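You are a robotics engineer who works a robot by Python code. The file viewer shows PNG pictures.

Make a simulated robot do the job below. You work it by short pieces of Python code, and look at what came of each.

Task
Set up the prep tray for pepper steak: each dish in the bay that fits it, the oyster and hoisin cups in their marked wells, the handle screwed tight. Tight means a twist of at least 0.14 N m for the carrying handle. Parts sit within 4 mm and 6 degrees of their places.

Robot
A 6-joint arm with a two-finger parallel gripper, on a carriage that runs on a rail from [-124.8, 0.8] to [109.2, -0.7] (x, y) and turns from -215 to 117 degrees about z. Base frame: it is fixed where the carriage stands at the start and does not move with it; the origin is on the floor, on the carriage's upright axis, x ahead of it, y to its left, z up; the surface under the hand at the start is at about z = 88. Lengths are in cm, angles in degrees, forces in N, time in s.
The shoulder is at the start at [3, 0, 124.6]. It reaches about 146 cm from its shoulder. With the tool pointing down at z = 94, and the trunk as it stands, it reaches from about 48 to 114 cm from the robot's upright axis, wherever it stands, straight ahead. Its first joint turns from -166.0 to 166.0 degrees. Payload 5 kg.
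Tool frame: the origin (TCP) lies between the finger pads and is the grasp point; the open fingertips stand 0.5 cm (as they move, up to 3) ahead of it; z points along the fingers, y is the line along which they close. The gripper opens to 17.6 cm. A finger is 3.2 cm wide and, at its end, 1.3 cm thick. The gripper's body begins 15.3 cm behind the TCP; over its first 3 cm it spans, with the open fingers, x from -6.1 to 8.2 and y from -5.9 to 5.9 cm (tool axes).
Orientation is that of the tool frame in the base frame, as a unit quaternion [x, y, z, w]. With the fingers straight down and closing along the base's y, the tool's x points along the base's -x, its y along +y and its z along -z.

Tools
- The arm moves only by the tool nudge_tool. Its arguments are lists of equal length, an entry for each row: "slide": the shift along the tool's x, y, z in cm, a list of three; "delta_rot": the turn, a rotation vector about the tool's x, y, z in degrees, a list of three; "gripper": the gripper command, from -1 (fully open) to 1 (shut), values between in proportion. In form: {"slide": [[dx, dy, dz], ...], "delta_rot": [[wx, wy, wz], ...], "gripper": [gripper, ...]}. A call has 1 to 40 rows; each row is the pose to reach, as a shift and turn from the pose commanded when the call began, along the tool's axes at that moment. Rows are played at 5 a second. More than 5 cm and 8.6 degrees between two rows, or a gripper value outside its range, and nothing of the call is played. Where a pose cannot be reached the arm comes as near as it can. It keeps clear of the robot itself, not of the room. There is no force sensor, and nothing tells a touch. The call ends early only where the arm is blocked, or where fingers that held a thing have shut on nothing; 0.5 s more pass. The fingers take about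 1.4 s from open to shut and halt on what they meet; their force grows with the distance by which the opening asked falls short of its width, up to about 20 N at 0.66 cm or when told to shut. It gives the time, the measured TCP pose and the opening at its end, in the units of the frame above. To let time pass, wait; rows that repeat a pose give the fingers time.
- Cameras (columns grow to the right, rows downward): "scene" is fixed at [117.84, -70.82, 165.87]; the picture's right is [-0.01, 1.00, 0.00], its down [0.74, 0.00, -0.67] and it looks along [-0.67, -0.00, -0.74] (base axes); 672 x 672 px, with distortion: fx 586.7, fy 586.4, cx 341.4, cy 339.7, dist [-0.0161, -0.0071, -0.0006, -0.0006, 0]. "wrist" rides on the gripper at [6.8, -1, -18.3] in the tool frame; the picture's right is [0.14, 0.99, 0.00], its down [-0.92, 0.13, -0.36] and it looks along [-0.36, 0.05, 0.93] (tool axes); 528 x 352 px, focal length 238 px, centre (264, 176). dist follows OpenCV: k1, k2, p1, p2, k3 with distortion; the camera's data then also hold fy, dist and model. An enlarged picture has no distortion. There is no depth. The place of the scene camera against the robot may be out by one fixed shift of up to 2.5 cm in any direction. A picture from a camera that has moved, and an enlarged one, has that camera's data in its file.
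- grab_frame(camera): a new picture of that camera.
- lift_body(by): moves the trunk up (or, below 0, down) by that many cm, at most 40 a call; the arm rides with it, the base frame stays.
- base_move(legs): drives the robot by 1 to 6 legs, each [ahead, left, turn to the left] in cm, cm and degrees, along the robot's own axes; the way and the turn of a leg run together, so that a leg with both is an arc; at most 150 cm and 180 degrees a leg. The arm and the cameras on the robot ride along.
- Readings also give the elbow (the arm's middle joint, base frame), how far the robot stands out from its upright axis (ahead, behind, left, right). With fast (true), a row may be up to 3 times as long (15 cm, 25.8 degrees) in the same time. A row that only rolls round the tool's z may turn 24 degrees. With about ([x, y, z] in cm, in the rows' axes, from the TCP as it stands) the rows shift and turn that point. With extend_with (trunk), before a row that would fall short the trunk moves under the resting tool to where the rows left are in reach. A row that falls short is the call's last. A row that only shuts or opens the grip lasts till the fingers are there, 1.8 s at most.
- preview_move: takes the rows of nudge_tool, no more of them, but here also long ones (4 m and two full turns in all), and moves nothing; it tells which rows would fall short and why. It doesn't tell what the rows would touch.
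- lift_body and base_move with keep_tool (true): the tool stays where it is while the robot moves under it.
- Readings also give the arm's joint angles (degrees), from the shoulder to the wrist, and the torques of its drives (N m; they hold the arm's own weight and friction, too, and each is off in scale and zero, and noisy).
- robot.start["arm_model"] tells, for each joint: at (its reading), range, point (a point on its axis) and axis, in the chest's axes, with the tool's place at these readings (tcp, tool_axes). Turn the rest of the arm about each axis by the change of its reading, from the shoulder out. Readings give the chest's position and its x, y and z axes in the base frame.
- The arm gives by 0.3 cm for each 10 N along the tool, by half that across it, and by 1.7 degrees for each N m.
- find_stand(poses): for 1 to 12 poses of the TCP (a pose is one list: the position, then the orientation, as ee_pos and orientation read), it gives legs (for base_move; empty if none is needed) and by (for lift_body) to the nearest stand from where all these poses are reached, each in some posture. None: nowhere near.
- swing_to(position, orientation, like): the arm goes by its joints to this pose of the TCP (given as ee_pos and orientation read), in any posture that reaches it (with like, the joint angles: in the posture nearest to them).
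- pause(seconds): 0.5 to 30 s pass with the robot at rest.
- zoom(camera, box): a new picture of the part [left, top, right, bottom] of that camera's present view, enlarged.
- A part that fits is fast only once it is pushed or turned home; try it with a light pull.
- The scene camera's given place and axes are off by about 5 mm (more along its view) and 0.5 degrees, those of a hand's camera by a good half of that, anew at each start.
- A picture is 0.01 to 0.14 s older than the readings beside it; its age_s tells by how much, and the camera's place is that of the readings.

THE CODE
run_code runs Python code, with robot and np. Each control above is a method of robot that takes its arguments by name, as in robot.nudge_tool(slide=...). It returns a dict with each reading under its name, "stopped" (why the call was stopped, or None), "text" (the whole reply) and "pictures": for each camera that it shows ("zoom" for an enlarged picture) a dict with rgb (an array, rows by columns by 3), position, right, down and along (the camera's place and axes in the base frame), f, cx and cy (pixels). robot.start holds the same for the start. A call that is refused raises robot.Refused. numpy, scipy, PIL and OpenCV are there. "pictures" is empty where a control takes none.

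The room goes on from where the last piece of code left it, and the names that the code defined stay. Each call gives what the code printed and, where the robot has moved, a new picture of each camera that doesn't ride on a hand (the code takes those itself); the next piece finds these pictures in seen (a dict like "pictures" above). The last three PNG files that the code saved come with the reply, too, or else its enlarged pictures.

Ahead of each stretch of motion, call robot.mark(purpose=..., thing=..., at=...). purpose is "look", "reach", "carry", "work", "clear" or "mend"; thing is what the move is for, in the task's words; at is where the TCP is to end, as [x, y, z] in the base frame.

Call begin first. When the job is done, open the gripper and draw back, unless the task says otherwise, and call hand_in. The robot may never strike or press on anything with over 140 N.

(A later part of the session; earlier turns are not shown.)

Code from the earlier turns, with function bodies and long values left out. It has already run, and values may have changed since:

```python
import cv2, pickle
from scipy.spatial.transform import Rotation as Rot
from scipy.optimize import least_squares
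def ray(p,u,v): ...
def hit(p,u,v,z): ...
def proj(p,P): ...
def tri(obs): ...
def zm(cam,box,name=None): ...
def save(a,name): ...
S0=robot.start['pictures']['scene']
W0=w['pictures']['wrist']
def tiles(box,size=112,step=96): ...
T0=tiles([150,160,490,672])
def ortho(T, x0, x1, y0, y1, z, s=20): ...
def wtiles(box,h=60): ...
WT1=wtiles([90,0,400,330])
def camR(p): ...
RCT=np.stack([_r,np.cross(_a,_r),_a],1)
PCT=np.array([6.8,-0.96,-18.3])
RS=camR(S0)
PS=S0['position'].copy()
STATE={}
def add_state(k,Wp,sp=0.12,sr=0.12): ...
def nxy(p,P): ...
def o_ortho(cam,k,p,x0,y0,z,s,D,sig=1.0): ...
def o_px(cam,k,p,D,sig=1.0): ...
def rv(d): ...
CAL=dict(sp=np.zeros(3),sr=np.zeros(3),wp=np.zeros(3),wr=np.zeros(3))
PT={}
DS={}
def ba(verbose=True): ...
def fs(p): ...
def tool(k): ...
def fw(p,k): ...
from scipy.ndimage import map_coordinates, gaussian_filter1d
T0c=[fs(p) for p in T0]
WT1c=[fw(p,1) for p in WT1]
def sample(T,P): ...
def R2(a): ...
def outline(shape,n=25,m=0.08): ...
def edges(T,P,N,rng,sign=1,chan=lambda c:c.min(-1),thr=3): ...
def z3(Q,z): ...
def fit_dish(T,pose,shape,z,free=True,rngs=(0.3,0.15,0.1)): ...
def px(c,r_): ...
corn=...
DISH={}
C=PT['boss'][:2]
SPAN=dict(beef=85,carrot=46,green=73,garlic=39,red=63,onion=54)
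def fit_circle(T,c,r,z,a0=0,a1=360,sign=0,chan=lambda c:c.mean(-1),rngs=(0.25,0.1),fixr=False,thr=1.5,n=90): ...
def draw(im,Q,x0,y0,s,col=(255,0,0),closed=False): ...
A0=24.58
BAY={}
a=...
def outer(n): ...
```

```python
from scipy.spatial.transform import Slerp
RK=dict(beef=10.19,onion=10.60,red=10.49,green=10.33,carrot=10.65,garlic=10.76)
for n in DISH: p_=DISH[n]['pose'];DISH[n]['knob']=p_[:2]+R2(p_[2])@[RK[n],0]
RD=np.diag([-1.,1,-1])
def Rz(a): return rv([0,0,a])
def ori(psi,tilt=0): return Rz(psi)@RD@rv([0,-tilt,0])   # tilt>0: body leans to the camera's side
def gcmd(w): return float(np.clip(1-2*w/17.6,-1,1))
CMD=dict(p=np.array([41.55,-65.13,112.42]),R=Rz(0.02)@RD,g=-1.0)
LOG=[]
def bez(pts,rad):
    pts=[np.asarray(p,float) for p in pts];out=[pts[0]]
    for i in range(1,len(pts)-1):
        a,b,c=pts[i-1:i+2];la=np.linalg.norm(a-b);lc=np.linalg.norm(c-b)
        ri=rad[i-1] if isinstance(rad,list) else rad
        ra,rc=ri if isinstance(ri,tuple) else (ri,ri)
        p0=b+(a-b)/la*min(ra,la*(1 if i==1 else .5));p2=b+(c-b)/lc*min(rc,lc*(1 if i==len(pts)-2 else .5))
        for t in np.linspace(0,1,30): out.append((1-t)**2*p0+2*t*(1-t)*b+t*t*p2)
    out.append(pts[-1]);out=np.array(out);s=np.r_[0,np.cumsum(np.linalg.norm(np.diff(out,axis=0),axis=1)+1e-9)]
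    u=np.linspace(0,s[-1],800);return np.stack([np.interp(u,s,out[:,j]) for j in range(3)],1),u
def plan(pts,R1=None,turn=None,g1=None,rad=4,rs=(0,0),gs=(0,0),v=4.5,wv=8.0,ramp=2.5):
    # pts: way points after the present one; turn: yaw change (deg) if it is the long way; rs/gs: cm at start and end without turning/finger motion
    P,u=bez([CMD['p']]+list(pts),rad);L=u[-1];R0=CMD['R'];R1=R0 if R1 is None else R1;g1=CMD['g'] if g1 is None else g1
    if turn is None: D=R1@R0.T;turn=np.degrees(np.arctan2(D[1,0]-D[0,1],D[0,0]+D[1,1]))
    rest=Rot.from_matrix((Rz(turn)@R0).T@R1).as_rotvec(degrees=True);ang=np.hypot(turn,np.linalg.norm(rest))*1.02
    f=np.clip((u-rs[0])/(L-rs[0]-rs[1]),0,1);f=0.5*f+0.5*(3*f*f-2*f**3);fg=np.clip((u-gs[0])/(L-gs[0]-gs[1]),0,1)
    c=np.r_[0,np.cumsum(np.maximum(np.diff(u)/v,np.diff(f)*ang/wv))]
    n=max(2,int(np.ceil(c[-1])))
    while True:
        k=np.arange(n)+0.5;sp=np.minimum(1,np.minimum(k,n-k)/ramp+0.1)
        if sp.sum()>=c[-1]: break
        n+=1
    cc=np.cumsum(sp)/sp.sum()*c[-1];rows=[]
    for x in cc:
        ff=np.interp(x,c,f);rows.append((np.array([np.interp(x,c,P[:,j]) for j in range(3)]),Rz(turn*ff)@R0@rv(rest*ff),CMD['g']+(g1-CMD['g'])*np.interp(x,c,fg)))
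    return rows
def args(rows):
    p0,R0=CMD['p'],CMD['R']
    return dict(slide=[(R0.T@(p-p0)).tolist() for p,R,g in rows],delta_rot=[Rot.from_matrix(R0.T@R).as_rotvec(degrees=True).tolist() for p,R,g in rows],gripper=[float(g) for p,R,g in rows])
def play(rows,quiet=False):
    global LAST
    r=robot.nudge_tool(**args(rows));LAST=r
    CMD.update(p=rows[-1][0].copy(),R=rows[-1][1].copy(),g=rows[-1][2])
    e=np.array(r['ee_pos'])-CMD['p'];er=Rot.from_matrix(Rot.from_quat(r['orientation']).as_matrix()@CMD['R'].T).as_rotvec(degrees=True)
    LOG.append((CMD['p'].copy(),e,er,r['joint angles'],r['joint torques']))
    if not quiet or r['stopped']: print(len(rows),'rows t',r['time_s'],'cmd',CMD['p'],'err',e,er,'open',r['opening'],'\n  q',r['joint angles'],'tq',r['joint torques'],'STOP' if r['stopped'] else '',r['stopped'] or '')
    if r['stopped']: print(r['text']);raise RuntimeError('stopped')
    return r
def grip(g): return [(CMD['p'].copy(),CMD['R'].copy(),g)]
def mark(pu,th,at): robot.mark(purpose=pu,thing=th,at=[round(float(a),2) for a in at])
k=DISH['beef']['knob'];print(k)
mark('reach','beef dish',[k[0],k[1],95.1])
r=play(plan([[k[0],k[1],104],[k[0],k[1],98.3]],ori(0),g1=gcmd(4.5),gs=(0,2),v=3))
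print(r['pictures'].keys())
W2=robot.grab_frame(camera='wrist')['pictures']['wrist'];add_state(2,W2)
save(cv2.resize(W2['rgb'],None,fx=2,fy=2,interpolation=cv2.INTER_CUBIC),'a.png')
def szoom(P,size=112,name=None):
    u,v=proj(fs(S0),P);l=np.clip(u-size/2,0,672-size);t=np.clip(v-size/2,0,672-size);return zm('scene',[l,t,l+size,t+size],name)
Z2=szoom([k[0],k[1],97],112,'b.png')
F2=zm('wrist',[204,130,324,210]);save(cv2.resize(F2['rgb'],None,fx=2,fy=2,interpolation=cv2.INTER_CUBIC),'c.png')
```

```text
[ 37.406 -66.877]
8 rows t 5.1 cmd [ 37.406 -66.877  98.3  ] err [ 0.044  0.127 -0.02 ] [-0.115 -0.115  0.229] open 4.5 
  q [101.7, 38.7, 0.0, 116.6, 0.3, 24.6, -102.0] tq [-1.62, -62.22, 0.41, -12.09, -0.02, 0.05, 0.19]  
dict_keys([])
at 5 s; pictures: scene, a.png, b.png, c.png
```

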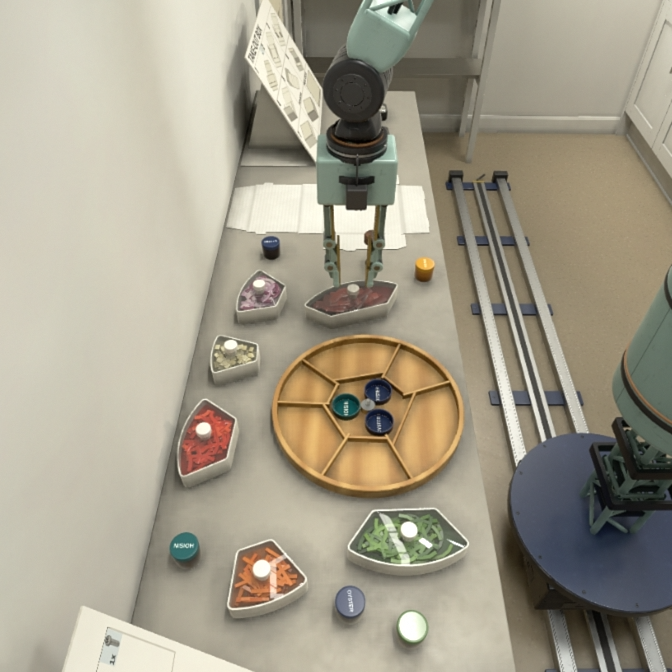

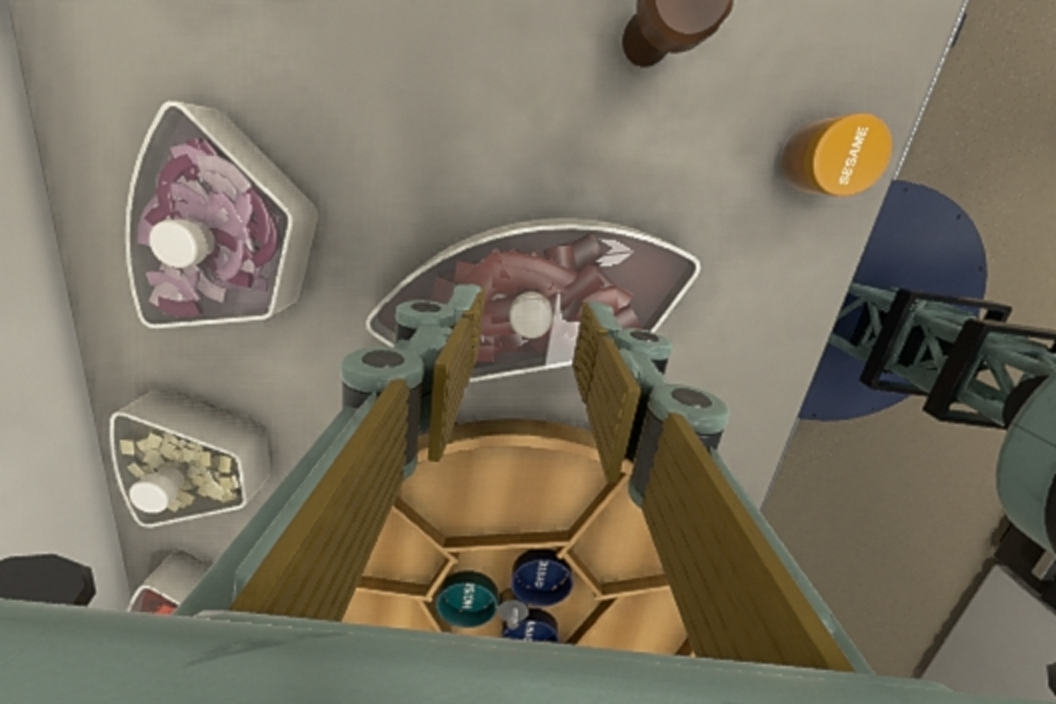

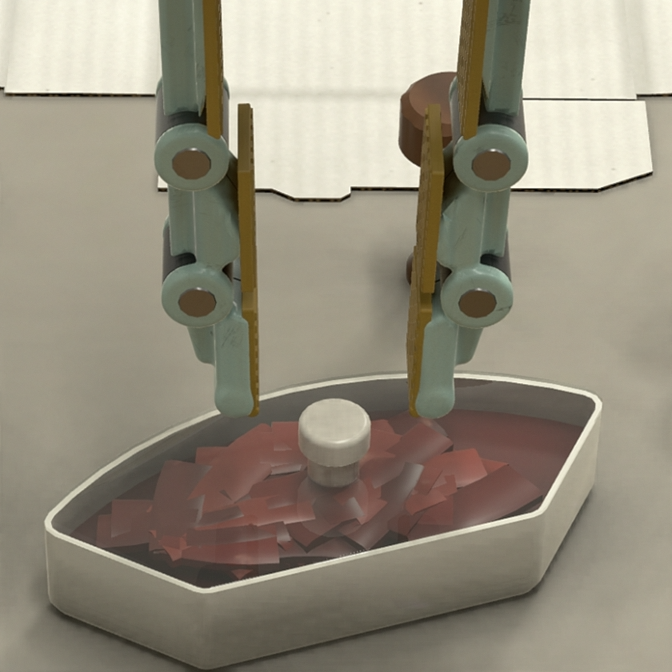

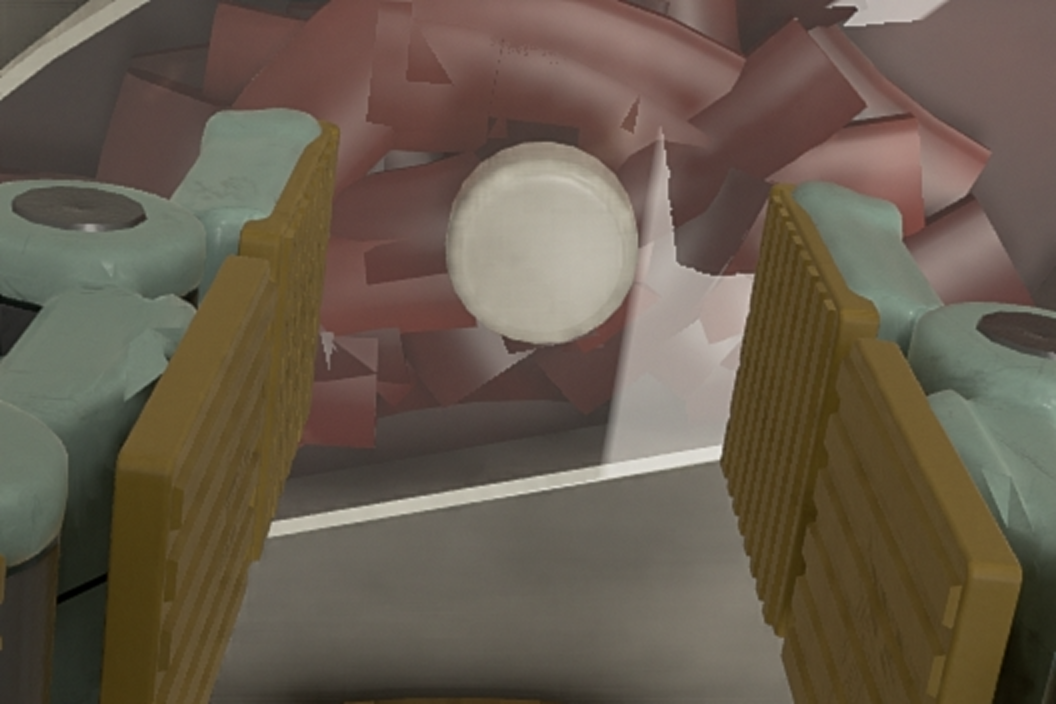

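```python
for n in DISH: DISH[n]['z']=91.5
def dish_model(n):
    D=DISH[n];Q,N=outline(D['shape']);R=R2(D['pose'][2]);return z3(Q@R.T+D['pose'][:2],D['z']),z3(N@R.T,0),1,(lambda c:c.min(-1)),3
def tiles_for(pose,P,h=60):
    uv=proj(fw(W0,pose),P);uv=uv[(uv[:,0]>3)&(uv[:,0]<525)&(uv[:,1]>3)&(uv[:,1]<330)];w_=1.5*h;T=[];m=6
    for i,j in sorted({(int(u//(w_-2*m)),int(v//(h-2*m))) for u,v in uv}):
        l=np.clip(i*(w_-2*m)-m,0,528-w_);t=np.clip(j*(h-2*m)-m,0,352-h);T.append(zm('wrist',[l,t,l+w_,t+h]))
    return T
def locate(T,models,pose0,rngs=(0.3,0.15,0.08),sp=0.3,sr=0.4):
    x=np.zeros(6);ps=lambda x:(pose0[0]+x[:3],rv(x[3:])@pose0[1])
    for rng in rngs:
        Tc=[fw(p,ps(x)) for p in T];D=[];PP=[];NN=[]
        for P,N,sg,ch,thr in models:
            E,ok=edges(Tc,P,N,rng,sg,ch,thr);D.append((E[ok]-Tc[0]['position'])@camR(Tc[0]));PP.append(P[ok]);NN.append(N[ok])
        D,PP,NN=map(np.vstack,(D,PP,NN))
        def f(y):
            c=fw(T[0],ps(y));d=D@np.stack([c['right'],c['down'],c['along']]);E=c['position']+d*((PP[:,2]-c['position'][2])/d[:,2])[:,None]
            return np.r_[((E-PP)*NN).sum(1)/0.02,y[:3]/sp,y[3:]/sr]
        s=least_squares(f,x,loss='soft_l1');s=least_squares(f,s.x,loss='cauchy');x=s.x
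    print('locate',x,'n',len(D),'med',round(np.median(np.abs(s.fun))*0.02,4))
    return ps(x)
def cmdpose(): return (CMD['p'].copy(),CMD['R'].copy())
M=[dish_model(n) for n in('beef','onion','garlic')]
WT2=tiles_for(cmdpose(),np.vstack([m[0] for m in M]+[[PT[k] for k in('wA','wH','boss')]]))
P2=locate(WT2,M,cmdpose())
print(P2[0],STATE[2][0])
c=fw(F2,P2);Zc=fs(Z2)
for a,b in(((258,413),(296/2,470/2)),((408,414),(722/2,465/2))): X,e=tri([(Zc,*a),(c,*b)]);print(X,e,P2[1].T@(X-P2[0]))
def on_tool_x(p,u,v,pose,xv):
    o=pose[1].T@(p['position']-pose[0]);d=pose[1].T@ray(p,u,v);return o+d*(xv-o[0])/d[0]
for uv in((196.5,301.5),(478,303),(191,163),(490,164)): print(on_tool_x(Zc,*uv,P2,-1.70))
print(on_tool_x(c,79/2,208/2,P2,1.71))
```

```text
locate [ 0.003 -0.05  -0.015 -0.09  -0.125  0.077] n 346 med 0.001
[ 37.409 -66.927  98.285] [ 37.508 -66.847  98.13 ]
[ 39.506 -69.205  95.832] [np.float64(0.018272149256468348), np.float64(0.01827214925647205)] [-2.089 -2.277  2.461]
[ 39.006 -64.69   95.357] [np.float64(0.029133465746158584), np.float64(0.029133465746179626)] [-1.594  2.24   2.928]
[-1.7   -4.047 -1.49 ]
[-1.7    4.073 -1.461]
[-1.7   -4.155 -6.492]
[-1.7    4.157 -6.487]
[ 1.71  -4.051 -1.487]
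at 5 s; pictures: 134_zoom.png, 135_zoom.png, 136_zoom.png
```

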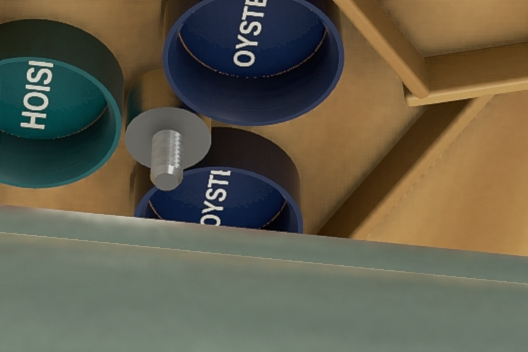

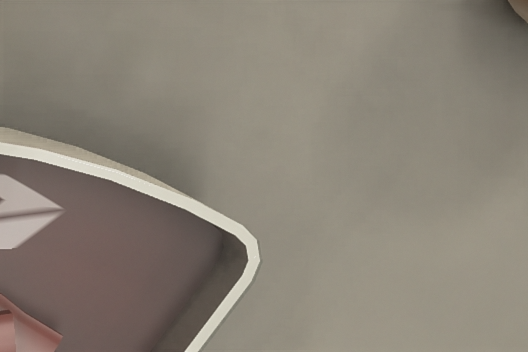

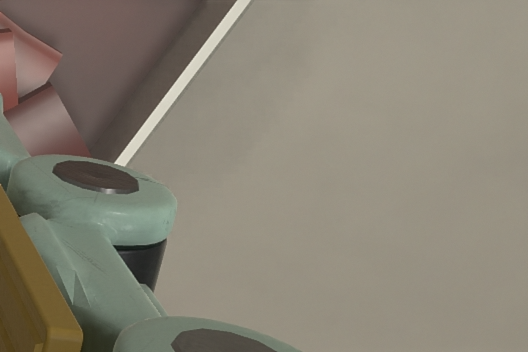

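```python
k=DISH['beef']['knob']
rows=plan([[k[0],k[1]+0.03,95.1]],v=1.8)
r=play(rows+[(rows[-1][0],rows[-1][1],1.0)])
M=[dish_model(n) for n in('onion','garlic')]
WT=tiles_for(cmdpose(),np.vstack([m[0] for m in M]+[dish_model('beef')[0]]))
P3=locate(WT,M,cmdpose())
print(fit_dish([fw(p,P3) for p in WT],DISH['beef']['pose'],DISH['beef']['shape'],91.5,False),DISH['beef']['pose'])
Z=szoom([k[0],k[1],93],112,'b.png')
print(fit_dish([fs(Z)],DISH['beef']['pose'],DISH['beef']['shape'],91.5,False))
# table and floor heights from the vertical edges
for nm,cc,rr,a0,a1 in(('floor',C,14.5,160,200),):
    for z_ in(88.4,88.6,88.8): print(nm,z_,fit_circle(T0c,cc,rr,z_,130,230,0,fixr=True),fit_circle(WT1c,cc,rr,z_,-50,50,0,fixr=True))
```

```text
5 rows t 6.9 cmd [ 37.406 -66.847  95.1  ] err [ 0.074 -0.013 -0.05 ] [-0.115 -0.115  0.229] open 2.16 
  q [101.7, 41.3, 0.0, 117.0, 0.3, 21.6, -102.0] tq [-0.85, -63.64, -1.05, -11.32, 0.29, 0.05, 0.22]  
locate [-0.015 -0.088 -0.06  -0.12  -0.186  0.148] n 241 med 0.0005
(array([  47.02 ,  -63.697, -161.303]), array([42.5  ,  0.495, 14.07 ,  6.59 ]), np.int64(90), np.float64(0.0008025864161494559)) [  47.067  -63.637 -161.457]
(array([  47.061,  -63.711, -161.447]), array([42.5  ,  0.495, 14.07 ,  6.59 ]), np.int64(110), np.float64(0.0004076753852819692))
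numpy/_core/fromnumeric.py:3860: RuntimeWarning: Mean of empty slice.
  return _methods._mean(a, axis=axis, dtype=dtype,
numpy/_core/_methods.py:144: RuntimeWarning: invalid value encountered in scalar divide
  ret = ret.dtype.type(ret / rcount)
floor 88.4 (array([ 61.122, -64.807,  14.5  ]), np.int64(1), np.float64(0.0)) (array([ 61.26 , -64.781,  14.5  ]), np.int64(0), np.float64(nan))
floor 88.6 (array([ 60.92 , -64.786,  14.5  ]), np.int64(84), np.float64(0.0046)) (array([ 61.564, -64.792,  14.5  ]), np.int64(84), np.float64(0.0097))
floor 88.8 (array([ 61.105, -64.8  ,  14.5  ]), np.int64(84), np.float64(0.0014)) (array([ 61.357, -64.797,  14.5  ]), np.int64(84), np.float64(0.0021))
at 7 s; pictures: scene, b.png
```

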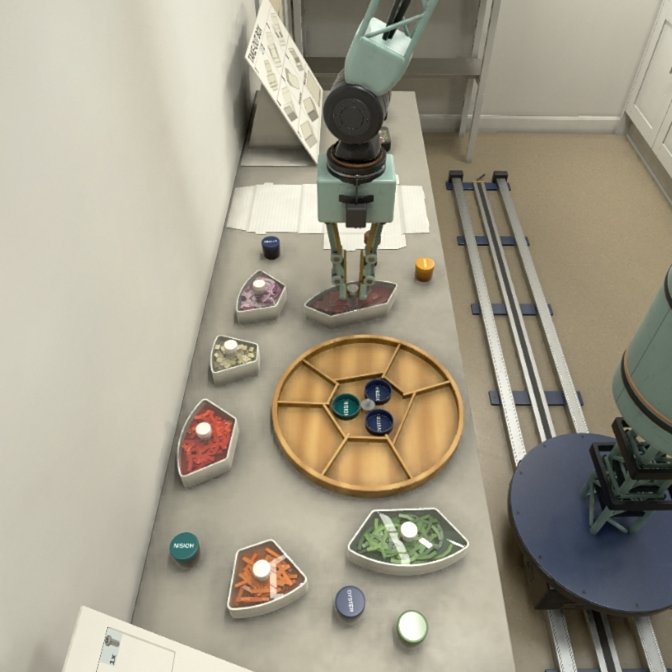

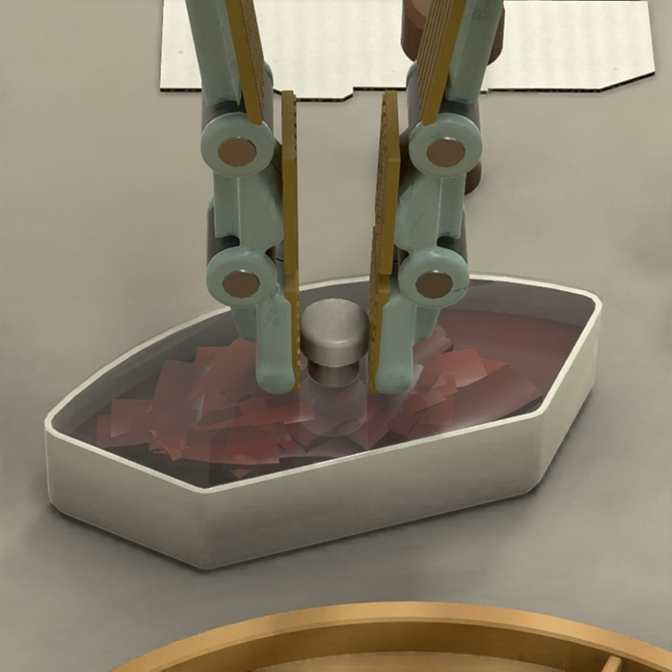

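```python
C=np.array([61.225,-64.785])
def carry_dish(n,turn=None,up=6.5,via=[],hov=3.0,rs=(4.5,1.5),rad=None):
    D=DISH[n];t=(BAY[n]-D['pose'][2]+180)%360-180
    if turn is not None: t+=360*round((turn-t)/360)
    p0=CMD['p'].copy();xy=C+R2(t)@(p0[:2]-D['pose'][:2]);D['gz']=p0[2]
    mark('carry',n+' dish',[xy[0],xy[1],p0[2]+1.0])
    pts=[p0+[0,0,up]]+[[a,b,p0[2]+up] for a,b in via]+[[xy[0],xy[1],p0[2]+up],[xy[0],xy[1],p0[2]+hov]]
    return plan(pts,Rz(t)@CMD['R'],turn=t,rad=rad or [(3,4)]+[8]*len(via)+[(4,2.5)],rs=rs,v=3.5)
DISH['beef']['pose']=np.array([47.06,-63.63,-161.45])
rows=carry_dish('beef',up=7)
print(robot.preview_move(**args(rows))['text'])
r=play(rows)
Zs=[szoom(CMD['p']+[dx,dy,-3.6]) for dx,dy in((-4,2),(3,-2))]
sh=DISH['beef']['shape']
print(fit_dish([fs(z) for z in Zs],np.r_[C,BAY['beef']],sh,94.5,False),C,BAY['beef'])
Z=szoom(CMD['p']+[0,-3,-5],140,'b.png')
W=robot.grab_frame(camera='wrist')['pictures']['wrist'];save(cv2.resize(W['rgb'],None,fx=2,fy=2,interpolation=cv2.INTER_CUBIC),'a.png')
```

```text
every row is in reach
21 rows t 11.6 cmd [ 65.207 -55.421  98.1  ] err [-0.097  0.051 -0.1  ] [-0.01  -0.256  0.14 ] open 2.16 
  q [75.8, 34.4, 0.0, 130.6, 1.0, 15.0, 54.6] tq [-1.98, -54.44, -1.86, -11.22, -0.06, 0.26, 0.08]  
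(array([ 61.241, -64.804,  67.18 ]), array([42.5  ,  0.495, 14.07 ,  6.59 ]), np.int64(93), np.float64(0.009405206957612933)) [ 61.225 -64.785] 67.08
at 12 s; pictures: scene, b.png, a.png
```

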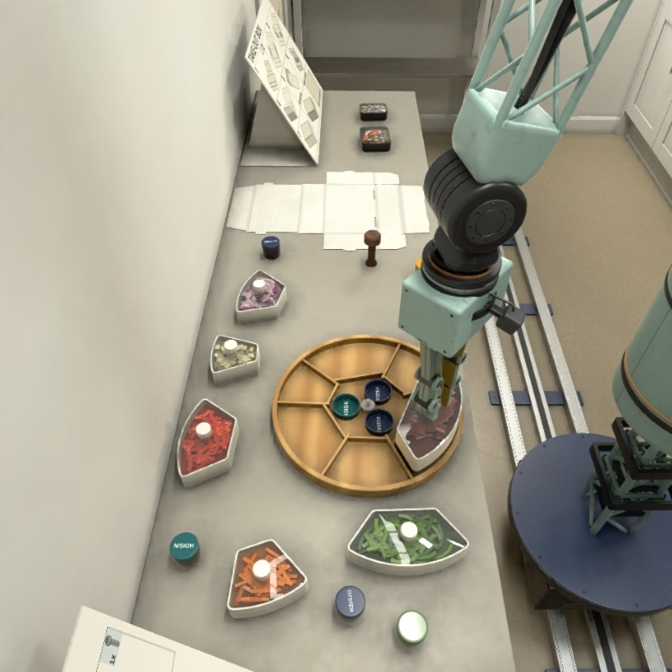

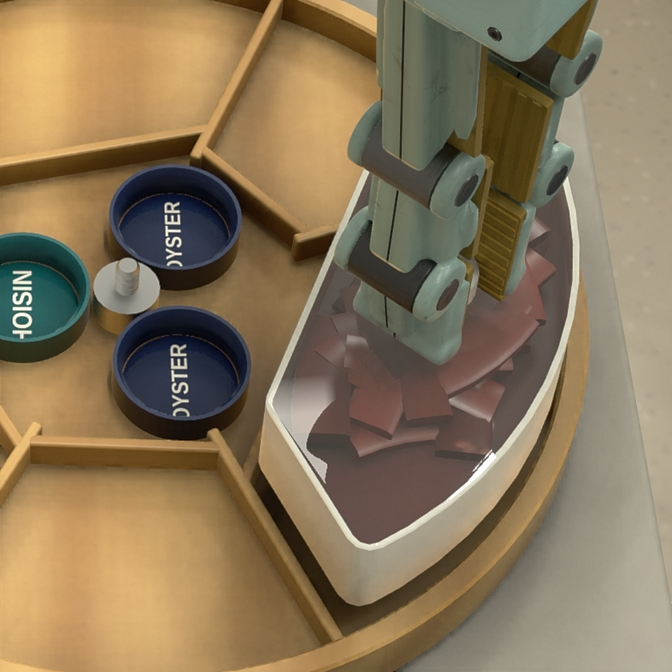

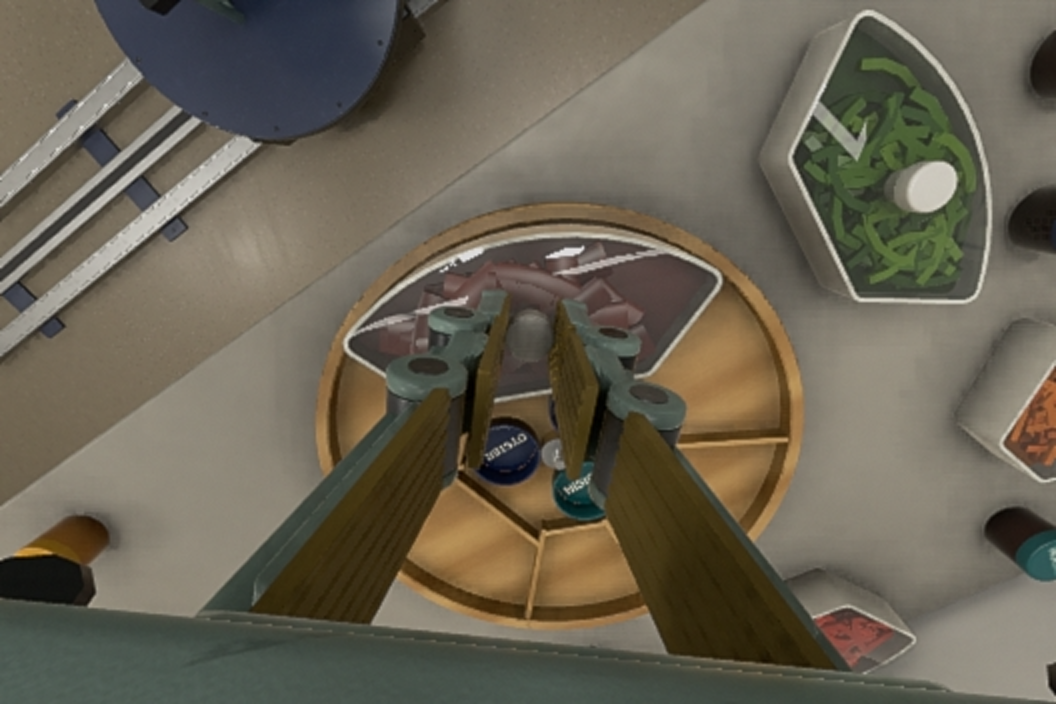

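```python
sat=lambda c:c[...,0]-c[...,2]
print(fit_circle(T0c,C,15.25,90.2,110,250,-1,sat),fit_circle(WT1c,C,15.25,90.2,-70,70,-1,sat))
def tray_model(campos):
    th=np.radians(np.arange(0,360,2.));N=np.stack([np.cos(th),np.sin(th)],1);P=C+15.3*N
    k=((campos[:2]-P)*N).sum(1)<-0.5
    return z3(P[k],TRZ),z3(N[k],0),-1,sat,2
TRZ=90.2
def fit6(Ts,n,pose,z,rngs=(0.4,0.2,0.1)):
    # dish pose about its knob axis at rim height
    Q,N=outline(DISH[n]['shape']);Q=z3(Q-[RK[n],0],0);N=z3(N,0);k0=np.r_[pose[:2]+R2(pose[2])@[RK[n],0],z];x=np.zeros(6)
    ps=lambda x:(k0+x[:3],rv(x[3:])@Rz(pose[2]))
    for rng in rngs:
        t,R=ps(x);O=[];D=[];I=[];cnt=[]
        for T in Ts:
            E,ok=edges(T,Q@R.T+t,N@R.T,rng);D.append(E[ok]-T[0]['position']);O.append(np.tile(T[0]['position'],(ok.sum(),1)));I.append(np.where(ok)[0]);cnt.append(int(ok.sum()))
        O,D,I=np.vstack(O),np.vstack(D),np.concatenate(I)
        def f(y):
            t,R=ps(y);o=(O-t)@R;d=D@R;E=o-d*(o[:,2]/d[:,2])[:,None];return np.r_[((E-Q[I])*N[I]).sum(1)/0.02,y[:3]/0.5,y[3:]/3]
        s=least_squares(f,x,loss='soft_l1');s=least_squares(f,s.x,loss='cauchy');x=s.x
    t,R=ps(x);bot=t+R@[0,0,-3.6]-(k0-[0,0,3.6])
    print(n,'rim offset',x[:3],'rot',x[3:],'bottom offset',bot,cnt,'med',round(np.median(np.abs(s.fun))*0.02,4))
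    return x,bot
def check(n,z,others):
    cp=fw(W0,cmdpose())['position'];M=[dish_model(o) for o in others]+[tray_model(cp)]
    Q,_=outline(DISH[n]['shape']);Pn=z3(Q@R2(BAY[n]).T+C,z)
    WT=tiles_for(cmdpose(),np.vstack([m[0] for m in M]+[Pn]),h=72);P=locate(WT,M,cmdpose())
    c=Pn.mean(0);Zs=[fs(szoom(c+[dx,dy,0])) for dx,dy in((-2,-2),(2,2),(-2,2),(2,-2))]
    global CH;CH=([fw(p,P) for p in WT],Zs,P)
    return fit6(CH[:2],n,np.r_[C,BAY[n]],z)
x,bot=check('beef',94.5,['green','carrot','red'])
save(ortho(CH[0],44,96,-90,-46,90.22,18),'a.png')
```

```text
(array([ 61.115, -64.794,  15.232]), np.int64(90), np.float64(0.0018)) (array([ 61.337, -64.798,  15.235]), np.int64(90), np.float64(0.0013))
locate [-0.026  0.036 -0.052  0.146 -0.321 -0.036] n 320 med 0.0106
beef rim offset [-0.022  0.004 -0.097] rot [ 0.134 -0.582 -0.013] bottom offset [ 0.014  0.012 -0.097] [92, 99] med 0.0117
at 12 s; pictures: a.png
```

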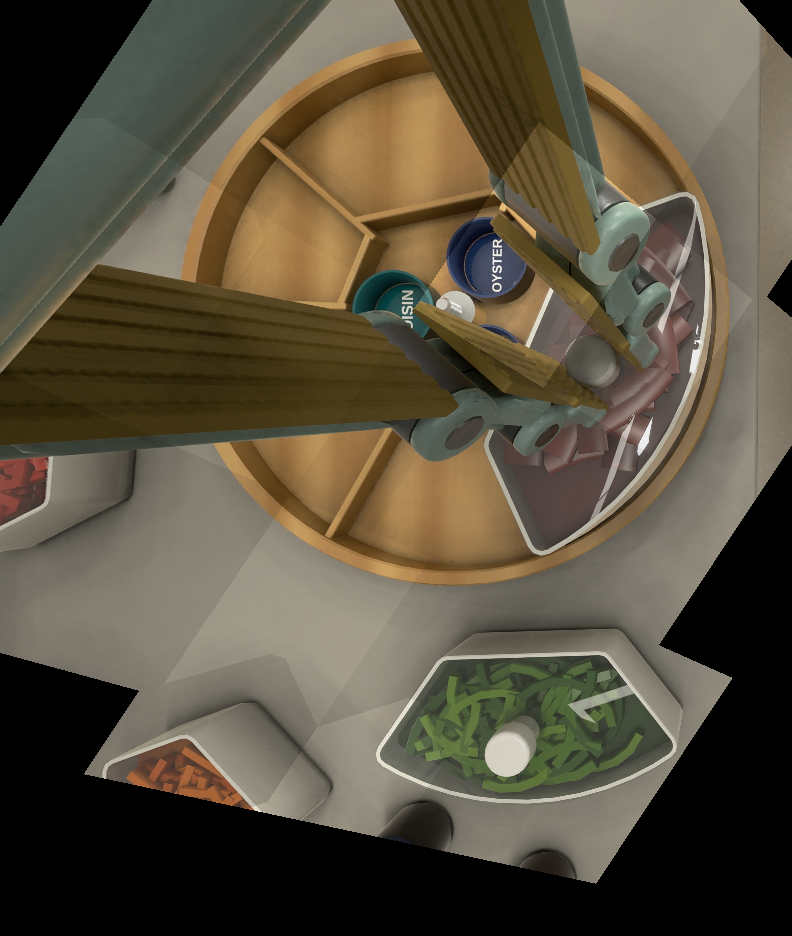

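```python
TRZ=90.36
def tray_model(campos):
    th=np.radians(np.arange(0,360,2.));N=np.stack([np.cos(th),np.sin(th)],1);P=C+15.19*N
    k=((campos[:2]-P)*N).sum(1)<-0.5
    return z3(P[k],TRZ),z3(N[k],0),-1,sat,2
r=play(plan([CMD['p']+[0,0,-2.0]],v=0.8))
x,bot=check('beef',92.5,['green','carrot','red'])
Z=szoom(CMD['p']+[0,-3,-5],140,'b.png')
```

```text
5 rows t 12.9 cmd [ 65.207 -55.421  96.1  ] err [0.003 0.001 0.2  ] [-0.01  -0.256  0.244] open 2.16 
  q [75.8, 36.2, 0.0, 130.9, 0.8, 13.0, 54.8] tq [0.13, -53.39, -0.27, -9.12, 0.01, -0.19, 0.28]  
locate [ 0.003 -0.055  0.133  0.039 -0.17   0.16 ] n 279 med 0.0099
beef rim offset [ 0.028 -0.046  0.169] rot [-0.157  0.086  0.049] bottom offset [ 0.023 -0.056  0.169] [91, 91] med 0.0012
at 13 s; pictures: scene, b.png
```

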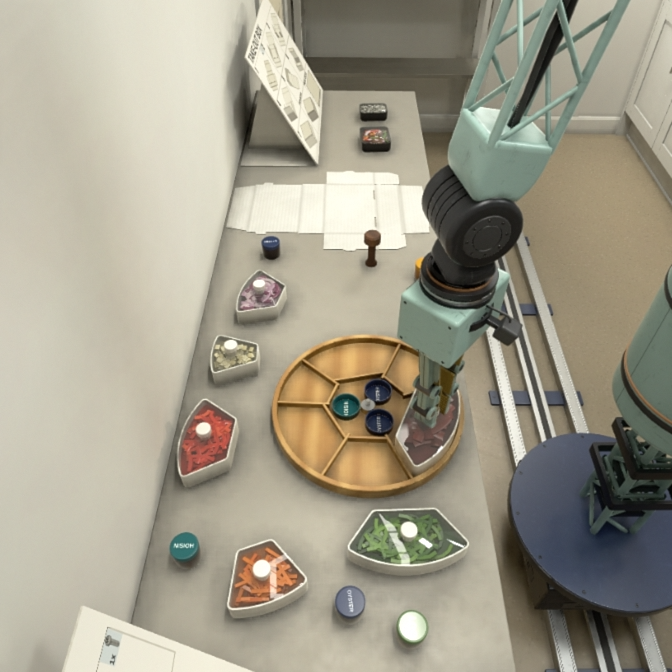

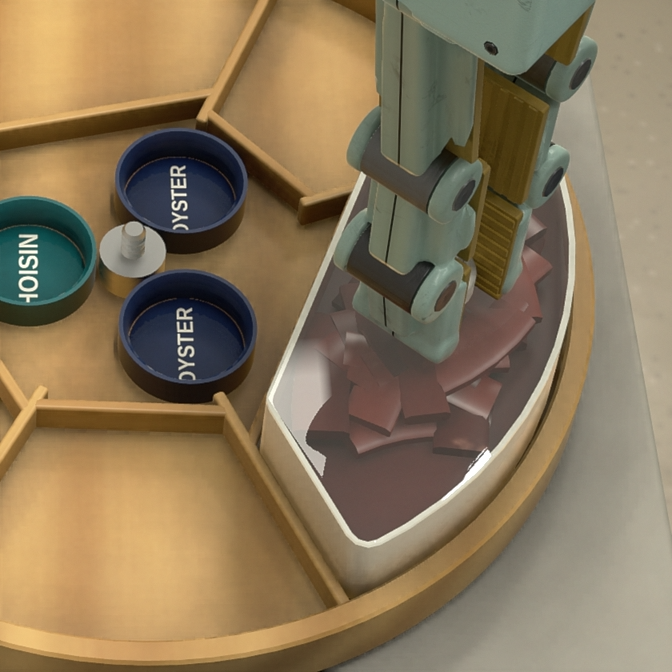

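```python
def settle(n,x,z):
    k0=C+R2(BAY[n])@[RK[n],0]+x[:2];a=BAY[n]+x[5];DISH[n].update(pose=np.r_[k0-R2(a)@[RK[n],0],a],z=z+x[2],knob=k0)
settle('beef',x,92.5)
def release(th,w_=4.5):
    mark('clear',th,CMD['p']);return play(grip(gcmd(w_)),True)
def goto_grasp(th,xy,psi,tilt=0,zc=93.0,dt=2.1,up=102,turn=None,w_=4.5,via=[]):
    # the point dt ahead of the TCP goes to (xy,zc)
    R=ori(psi,tilt);p=np.r_[xy,zc]-R[:,2]*dt;p[2]+=1.6*np.sin(np.radians(abs(tilt)))*0.6
    mark('reach',th,p);p0=CMD['p']
    rows=plan([[p0[0],p0[1],up]]+via+[[p[0],p[1],up],p],R,turn=turn,g1=gcmd(w_),rad=[(up-p0[2]-2.5,6)]+[8]*len(via)+[(6,up-p[2]-3)],rs=(3,4),gs=(3,5),v=4.2,ramp=3)
    return rows+[(rows[-1][0],rows[-1][1],1.0)]
release('beef dish')
rows=goto_grasp('onion dish',DISH['onion']['knob'],-131.5)
print(robot.preview_move(**args(rows))['text'])
r=play(rows)
Z=szoom(np.r_[DISH['onion']['knob'],93],112,'b.png')
print(fit_dish([fs(Z)],DISH['onion']['pose'],DISH['onion']['shape'],91.5,False),DISH['onion']['pose'])
```

```text
every row is in reach
16 rows t 17.8 cmd [ 36.225 -84.186  95.1  ] err [-0.045  0.046 -0.1  ] [-0.162 -0.199  0.274] open 2.16 
  q [100.1, 50.1, 0.0, 92.1, 0.2, 37.8, 31.1] tq [-1.48, -75.54, -1.98, -16.19, 0.04, -0.15, 0.08]  
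(array([  38.868,  -73.953, -104.146]), array([27.   ,  0.495, 14.07 ,  6.59 ]), np.int64(97), np.float64(0.00958671302431501)) [  38.788  -73.901 -103.995]
at 18 s; pictures: scene, b.png
```

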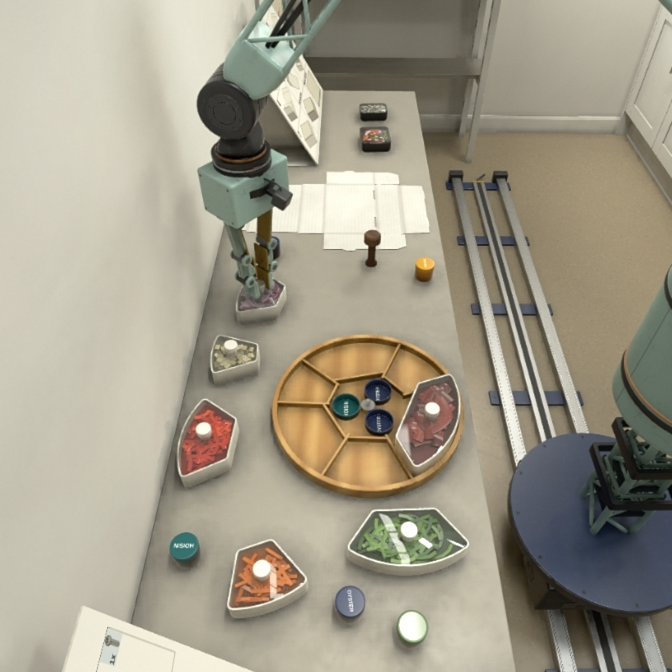

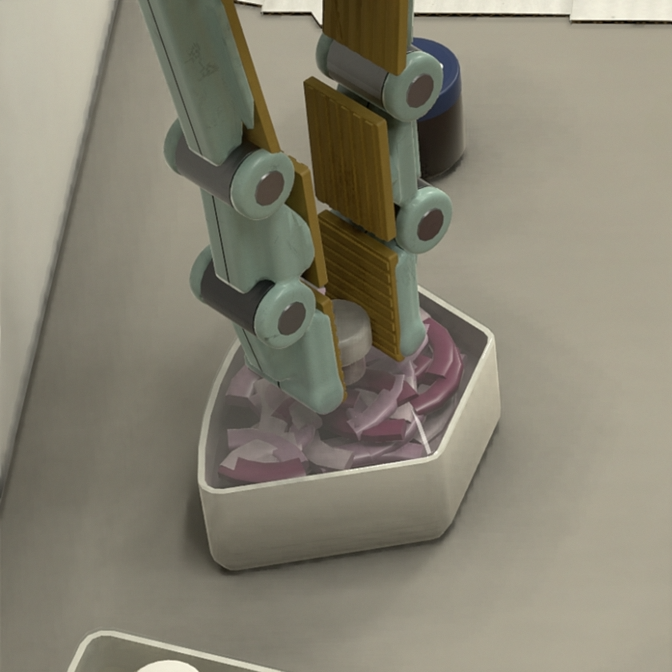

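```python
rows=carry_dish('onion',up=9,hov=3.5,rs=(5,3.5),rad=[(4,7),(7,3.5)])
r=play(rows)
x,bot=check('onion',95.0,['green','beef','red','garlic'])
Z=szoom(CMD['p']+[0,0,-5],140,'b.png')
```

```text
19 rows t 22.1 cmd [ 71.816 -65.233  98.6  ] err [-0.006  0.193  0.05 ] [ 0.     0.    -0.093] open 2.16 
  q [72.3, 38.6, 0.0, 116.2, 0.1, 25.3, -42.4] tq [-2.28, -61.91, -0.12, -13.68, -0.07, -0.05, 0.1]  
locate [ 0.009 -0.013  0.018  0.031 -0.186 -0.095] n 333 med 0.0095
onion rim offset [-0.015  0.004  0.069] rot [-0.017 -0.091 -0.298] bottom offset [-0.01   0.003  0.069] [73, 92] med 0.0017
at 22 s; pictures: scene, b.png
```

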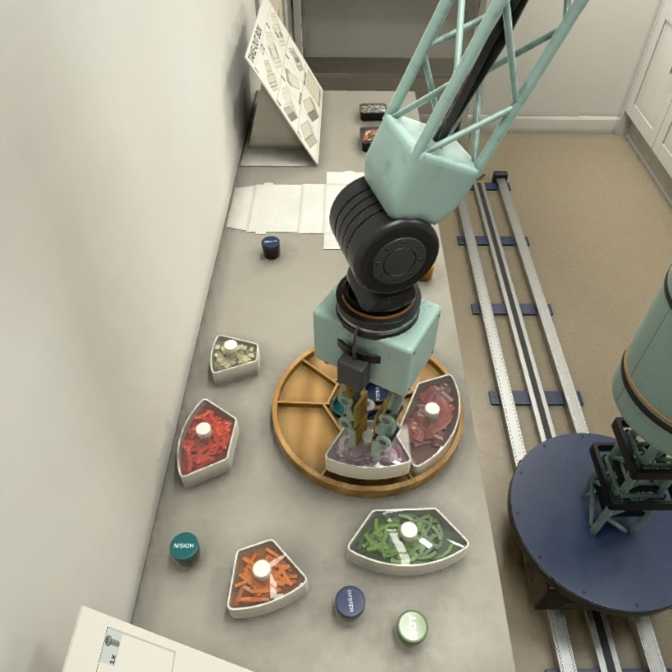

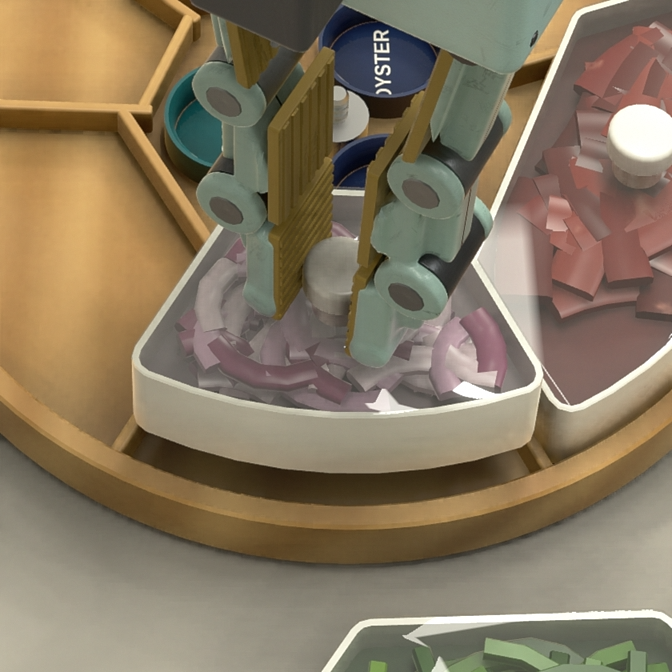

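```python
ZSEAT=92.67
def lower(n,x,bot,zh,others):
    p0=CMD['p'].copy();kk=C+R2(BAY[n])@[RK[n],0];xy=kk+R2(-x[5])@(p0[:2]-kk)-bot[:2];dz=ZSEAT-(zh+x[2])-0.03
    play(plan([np.r_[xy,p0[2]-0.5],np.r_[xy,p0[2]+dz]],Rz(-x[5])@CMD['R'],rad=0.2,rs=(0,-dz-0.6),v=0.9,ramp=2))
    x,bot=check(n,ZSEAT,others);ok=abs(x[2])<0.12 and np.abs(x[3:5]).max()<0.8 and np.abs(x[:2]).max()<0.25
    if ok: settle(n,x,ZSEAT)
    print('seated',ok);return ok
BODY=np.array([[a,b,c] for a,b in((-6.1,2.5),(-6.1,-2.5),(8.2,2),(8.2,-3),(4.5,5.9),(4.5,-5.9),(-4.5,5.9),(-4.5,-5.9)) for c in(-15.3,-24)]+[[a,b,-33] for a,b in((6,0),(-6,0),(0,6),(0,-6))]+[[a,b,-6.5] for a in(-1.7,1.7) for b in(-5.6,5.6)])
def wall(rows,n=None):
    B=BODY
    if n: D=DISH[n];B=np.vstack([B,(z3(outer(n)@R2(D['pose'][2]).T+D['pose'][:2],90)-CMD['p'])@CMD['R']])
    y=np.array([(B@R.T+p)[:,1] for p,R,g in rows]);print('min y hand',y[:,:len(BODY)].min(),'all',y.min());return y.min()
if lower('onion',x,bot,95.0,['green','beef','red','garlic']):
    release('onion dish')
    rows=goto_grasp('red pepper dish',DISH['red']['knob'],-90,11)
    assert wall(rows)>-92.8
    print(robot.preview_move(**args(rows))['text'])
    r=play(rows)
    Z=szoom(np.r_[DISH['red']['knob'],93],130,'b.png')
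    print(fit_dish([fs(Z)],DISH['red']['pose'],DISH['red']['shape'],91.5,False),DISH['red']['pose'])
```

```text
5 rows t 23.4 cmd [ 71.825 -65.235  96.171] err [0.165 0.205 0.139] [0.    0.    0.192] open 2.16 
  q [72.3, 40.5, 0.0, 116.4, 0.0, 23.1, -42.7] tq [-1.08, -63.92, -0.31, -11.89, 0.17, -0.05, 0.11]  
locate [ 0.053 -0.022  0.052 -0.004 -0.159  0.087] n 312 med 0.0025
onion rim offset [ 0.031 -0.004  0.017] rot [-0.045 -0.07   0.198] bottom offset [ 0.036 -0.007  0.017] [73, 91] med 0.0008
seated True
min y hand -92.04639514830286 all -92.04639514830286
every row is in reach
14 rows t 28.0 cmd [ 68.087 -88.978  95.245] err [ 0.033 -0.002 -0.065] [0.127 0.338 0.13 ] open 2.15 
  q [78.3, 49.9, 0.0, 93.6, -5.5, 26.0, 16.4] tq [-0.16, -77.13, 0.09, -17.48, -0.32, -0.74, 0.27]  
(array([ 68.946, -78.922, -94.433]), array([31.5  ,  0.495, 14.07 ,  6.59 ]), np.int64(103), np.float64(0.0008695708083852338)) [ 68.89  -78.919 -94.392]
at 28 s; pictures: scene, b.png
```

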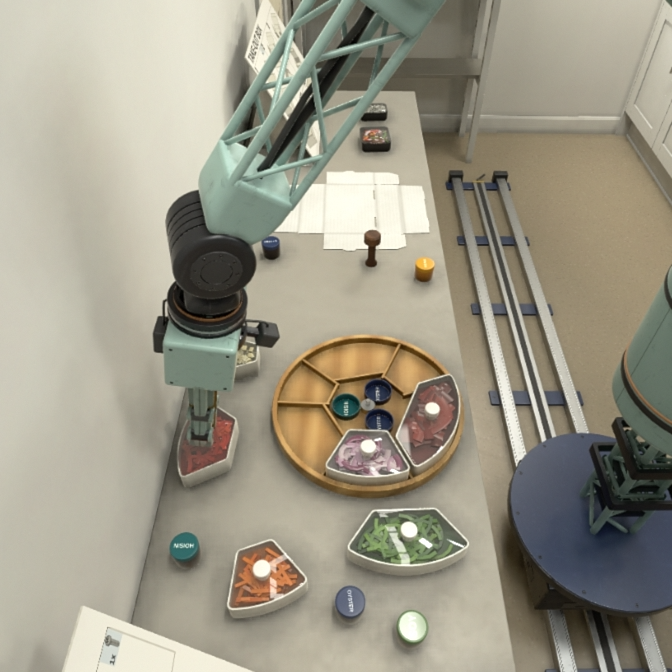

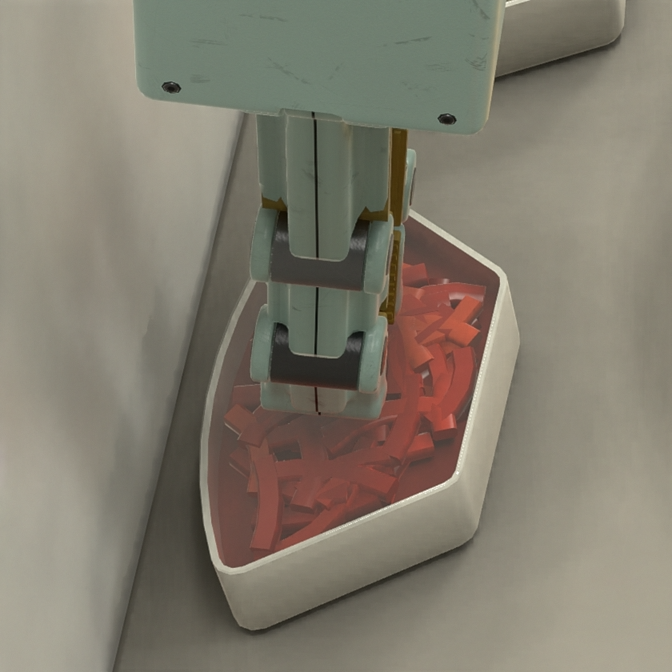

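```python
rows=carry_dish('red',up=7.5,hov=3.5,rs=(5,4),rad=[(4,6),(5,3)])
assert wall(rows,'red')>-93.4
r=play(rows)
OTH=['onion','beef','garlic','carrot','green']
x,bot=check('red',95.0,OTH)
def aligned(x): return np.abs(x[:3]).max()<0.3 and np.abs(x[3:5]).max()<1.2 and abs(x[5])<2
ok=aligned(x) and lower('red',x,bot,95.0,OTH)
Z=szoom(CMD['p']+[0,0,-5],140,'b.png')
```

```text
min y hand -92.04639514830286 all -93.1892738103828
10 rows t 30.5 cmd [ 66.102 -73.618  98.745] err [ 0.108  0.008 -0.035] [-0.051  0.085  0.143] open 2.15 
  q [80.4, 39.4, 0.0, 115.2, 16.1, 15.8, -38.9] tq [-1.82, -64.98, -1.02, -13.96, 0.15, -0.8, 0.08]  
locate [ 0.052 -0.062 -0.071 -0.169 -0.03   0.013] n 479 med 0.0091
red rim offset [-0.01   0.013  0.047] rot [-0.098 -0.189 -0.052] bottom offset [0.002 0.006 0.047] [97, 94] med 0.0005
5 rows t 31.9 cmd [ 66.1   -73.625  96.337] err [0.05  0.095 0.083] [-0.195  0.033 -0.014] open 2.15 
  q [80.4, 41.2, 0.0, 115.5, 18.7, 13.8, -41.6] tq [-1.2, -64.48, -0.94, -13.45, 0.25, -0.58, -0.07]  
locate [ 0.016 -0.031  0.043 -0.183 -0.078 -0.06 ] n 444 med 0.0034
red rim offset [-0.047  0.032  0.078] rot [-0.08  -0.337 -0.043] bottom offset [-0.025  0.027  0.078] [96, 96] med 0.0001
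seated True
at 32 s; pictures: scene, b.png
```

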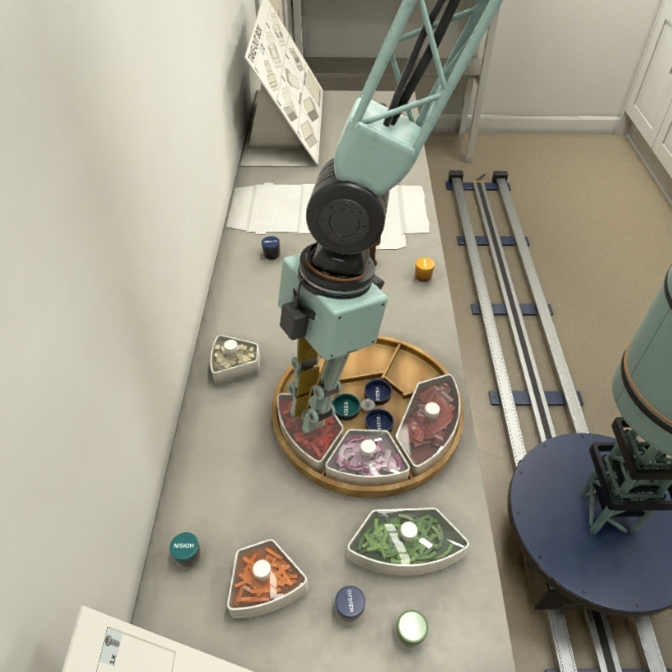

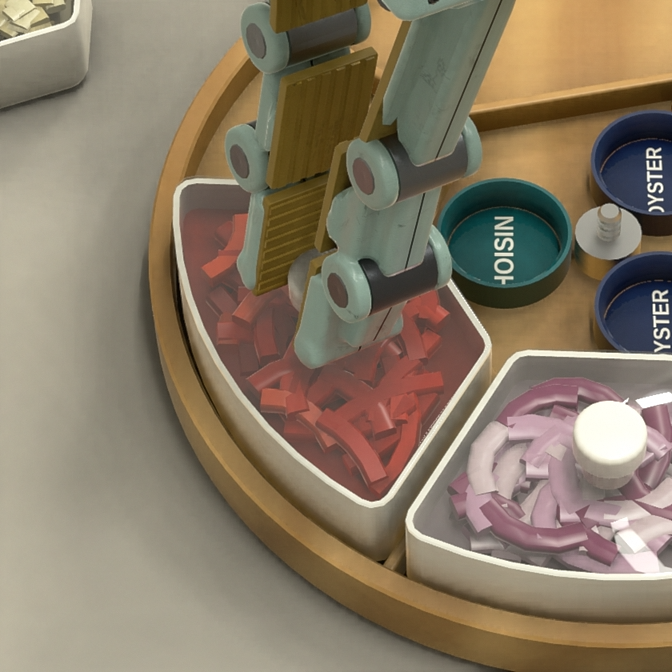

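```python
release('red pepper dish')
rows=goto_grasp('garlic dish',DISH['garlic']['knob'],-90,6)
assert wall(rows)>-92.6
r=play(rows);assert 1.9<r['opening']<2.4
rows=carry_dish('garlic',up=7.5,hov=3.5,rs=(5,4),rad=[(4,6),(5,3)])
assert wall(rows,'garlic')>-93
r=play(rows)
OTH=['onion','beef','red','carrot','green']
x,bot=check('garlic',95.0,OTH)
ok=aligned(x) and lower('garlic',x,bot,95.0,OTH)
Z=szoom(CMD['p']+[0,0,-5],140,'b.png')
```

```text
min y hand -91.74176634381742 all -91.74176634381742
11 rows t 35.9 cmd [ 51.416 -87.274  95.189] err [ 0.114 -0.006 -0.059] [-0.081  0.089  0.158] open 2.15 
  q [89.7, 49.2, 0.0, 94.7, -0.2, 30.1, 0.5] tq [-0.38, -75.44, -1.94, -14.45, -0.01, -0.44, 0.2]  
min y hand -91.74176634381742 all -91.74176634381742
9 rows t 38.2 cmd [ 57.298 -74.567  98.689] err [ 0.152 -0.103 -0.029] [0.14  0.102 0.08 ] open 2.15 
  q [83.8, 40.3, 0.0, 111.6, -8.0, 23.3, 37.5] tq [-0.76, -64.4, 0.16, -15.42, -0.06, -0.34, -0.1]  
locate [ 0.008 -0.03   0.013 -0.032  0.078 -0.07 ] n 214 med 0.0089
garlic rim offset [0.022 0.026 0.011] rot [-0.074  0.367  0.084] bottom offset [-0.001  0.021  0.011] [73, 90] med 0.0012
5 rows t 39.5 cmd [ 57.3   -74.588  96.318] err [ 0.1   -0.082  0.092] [0.044 0.04  0.168] open 2.15 
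  q [83.8, 42.1, 0.0, 111.8, -8.8, 21.2, 38.3] tq [-0.55, -67.08, -1.15, -13.03, -0.05, -0.3, 0.21]  
locate [ 0.018 -0.09   0.053 -0.104  0.086  0.075] n 208 med 0.0094
garlic rim offset [ 0.032 -0.062  0.013] rot [-0.122  0.356  0.083] bottom offset [ 0.009 -0.07   0.013] [73, 92] med 0.0011
seated True
at 40 s; pictures: scene, b.png
```

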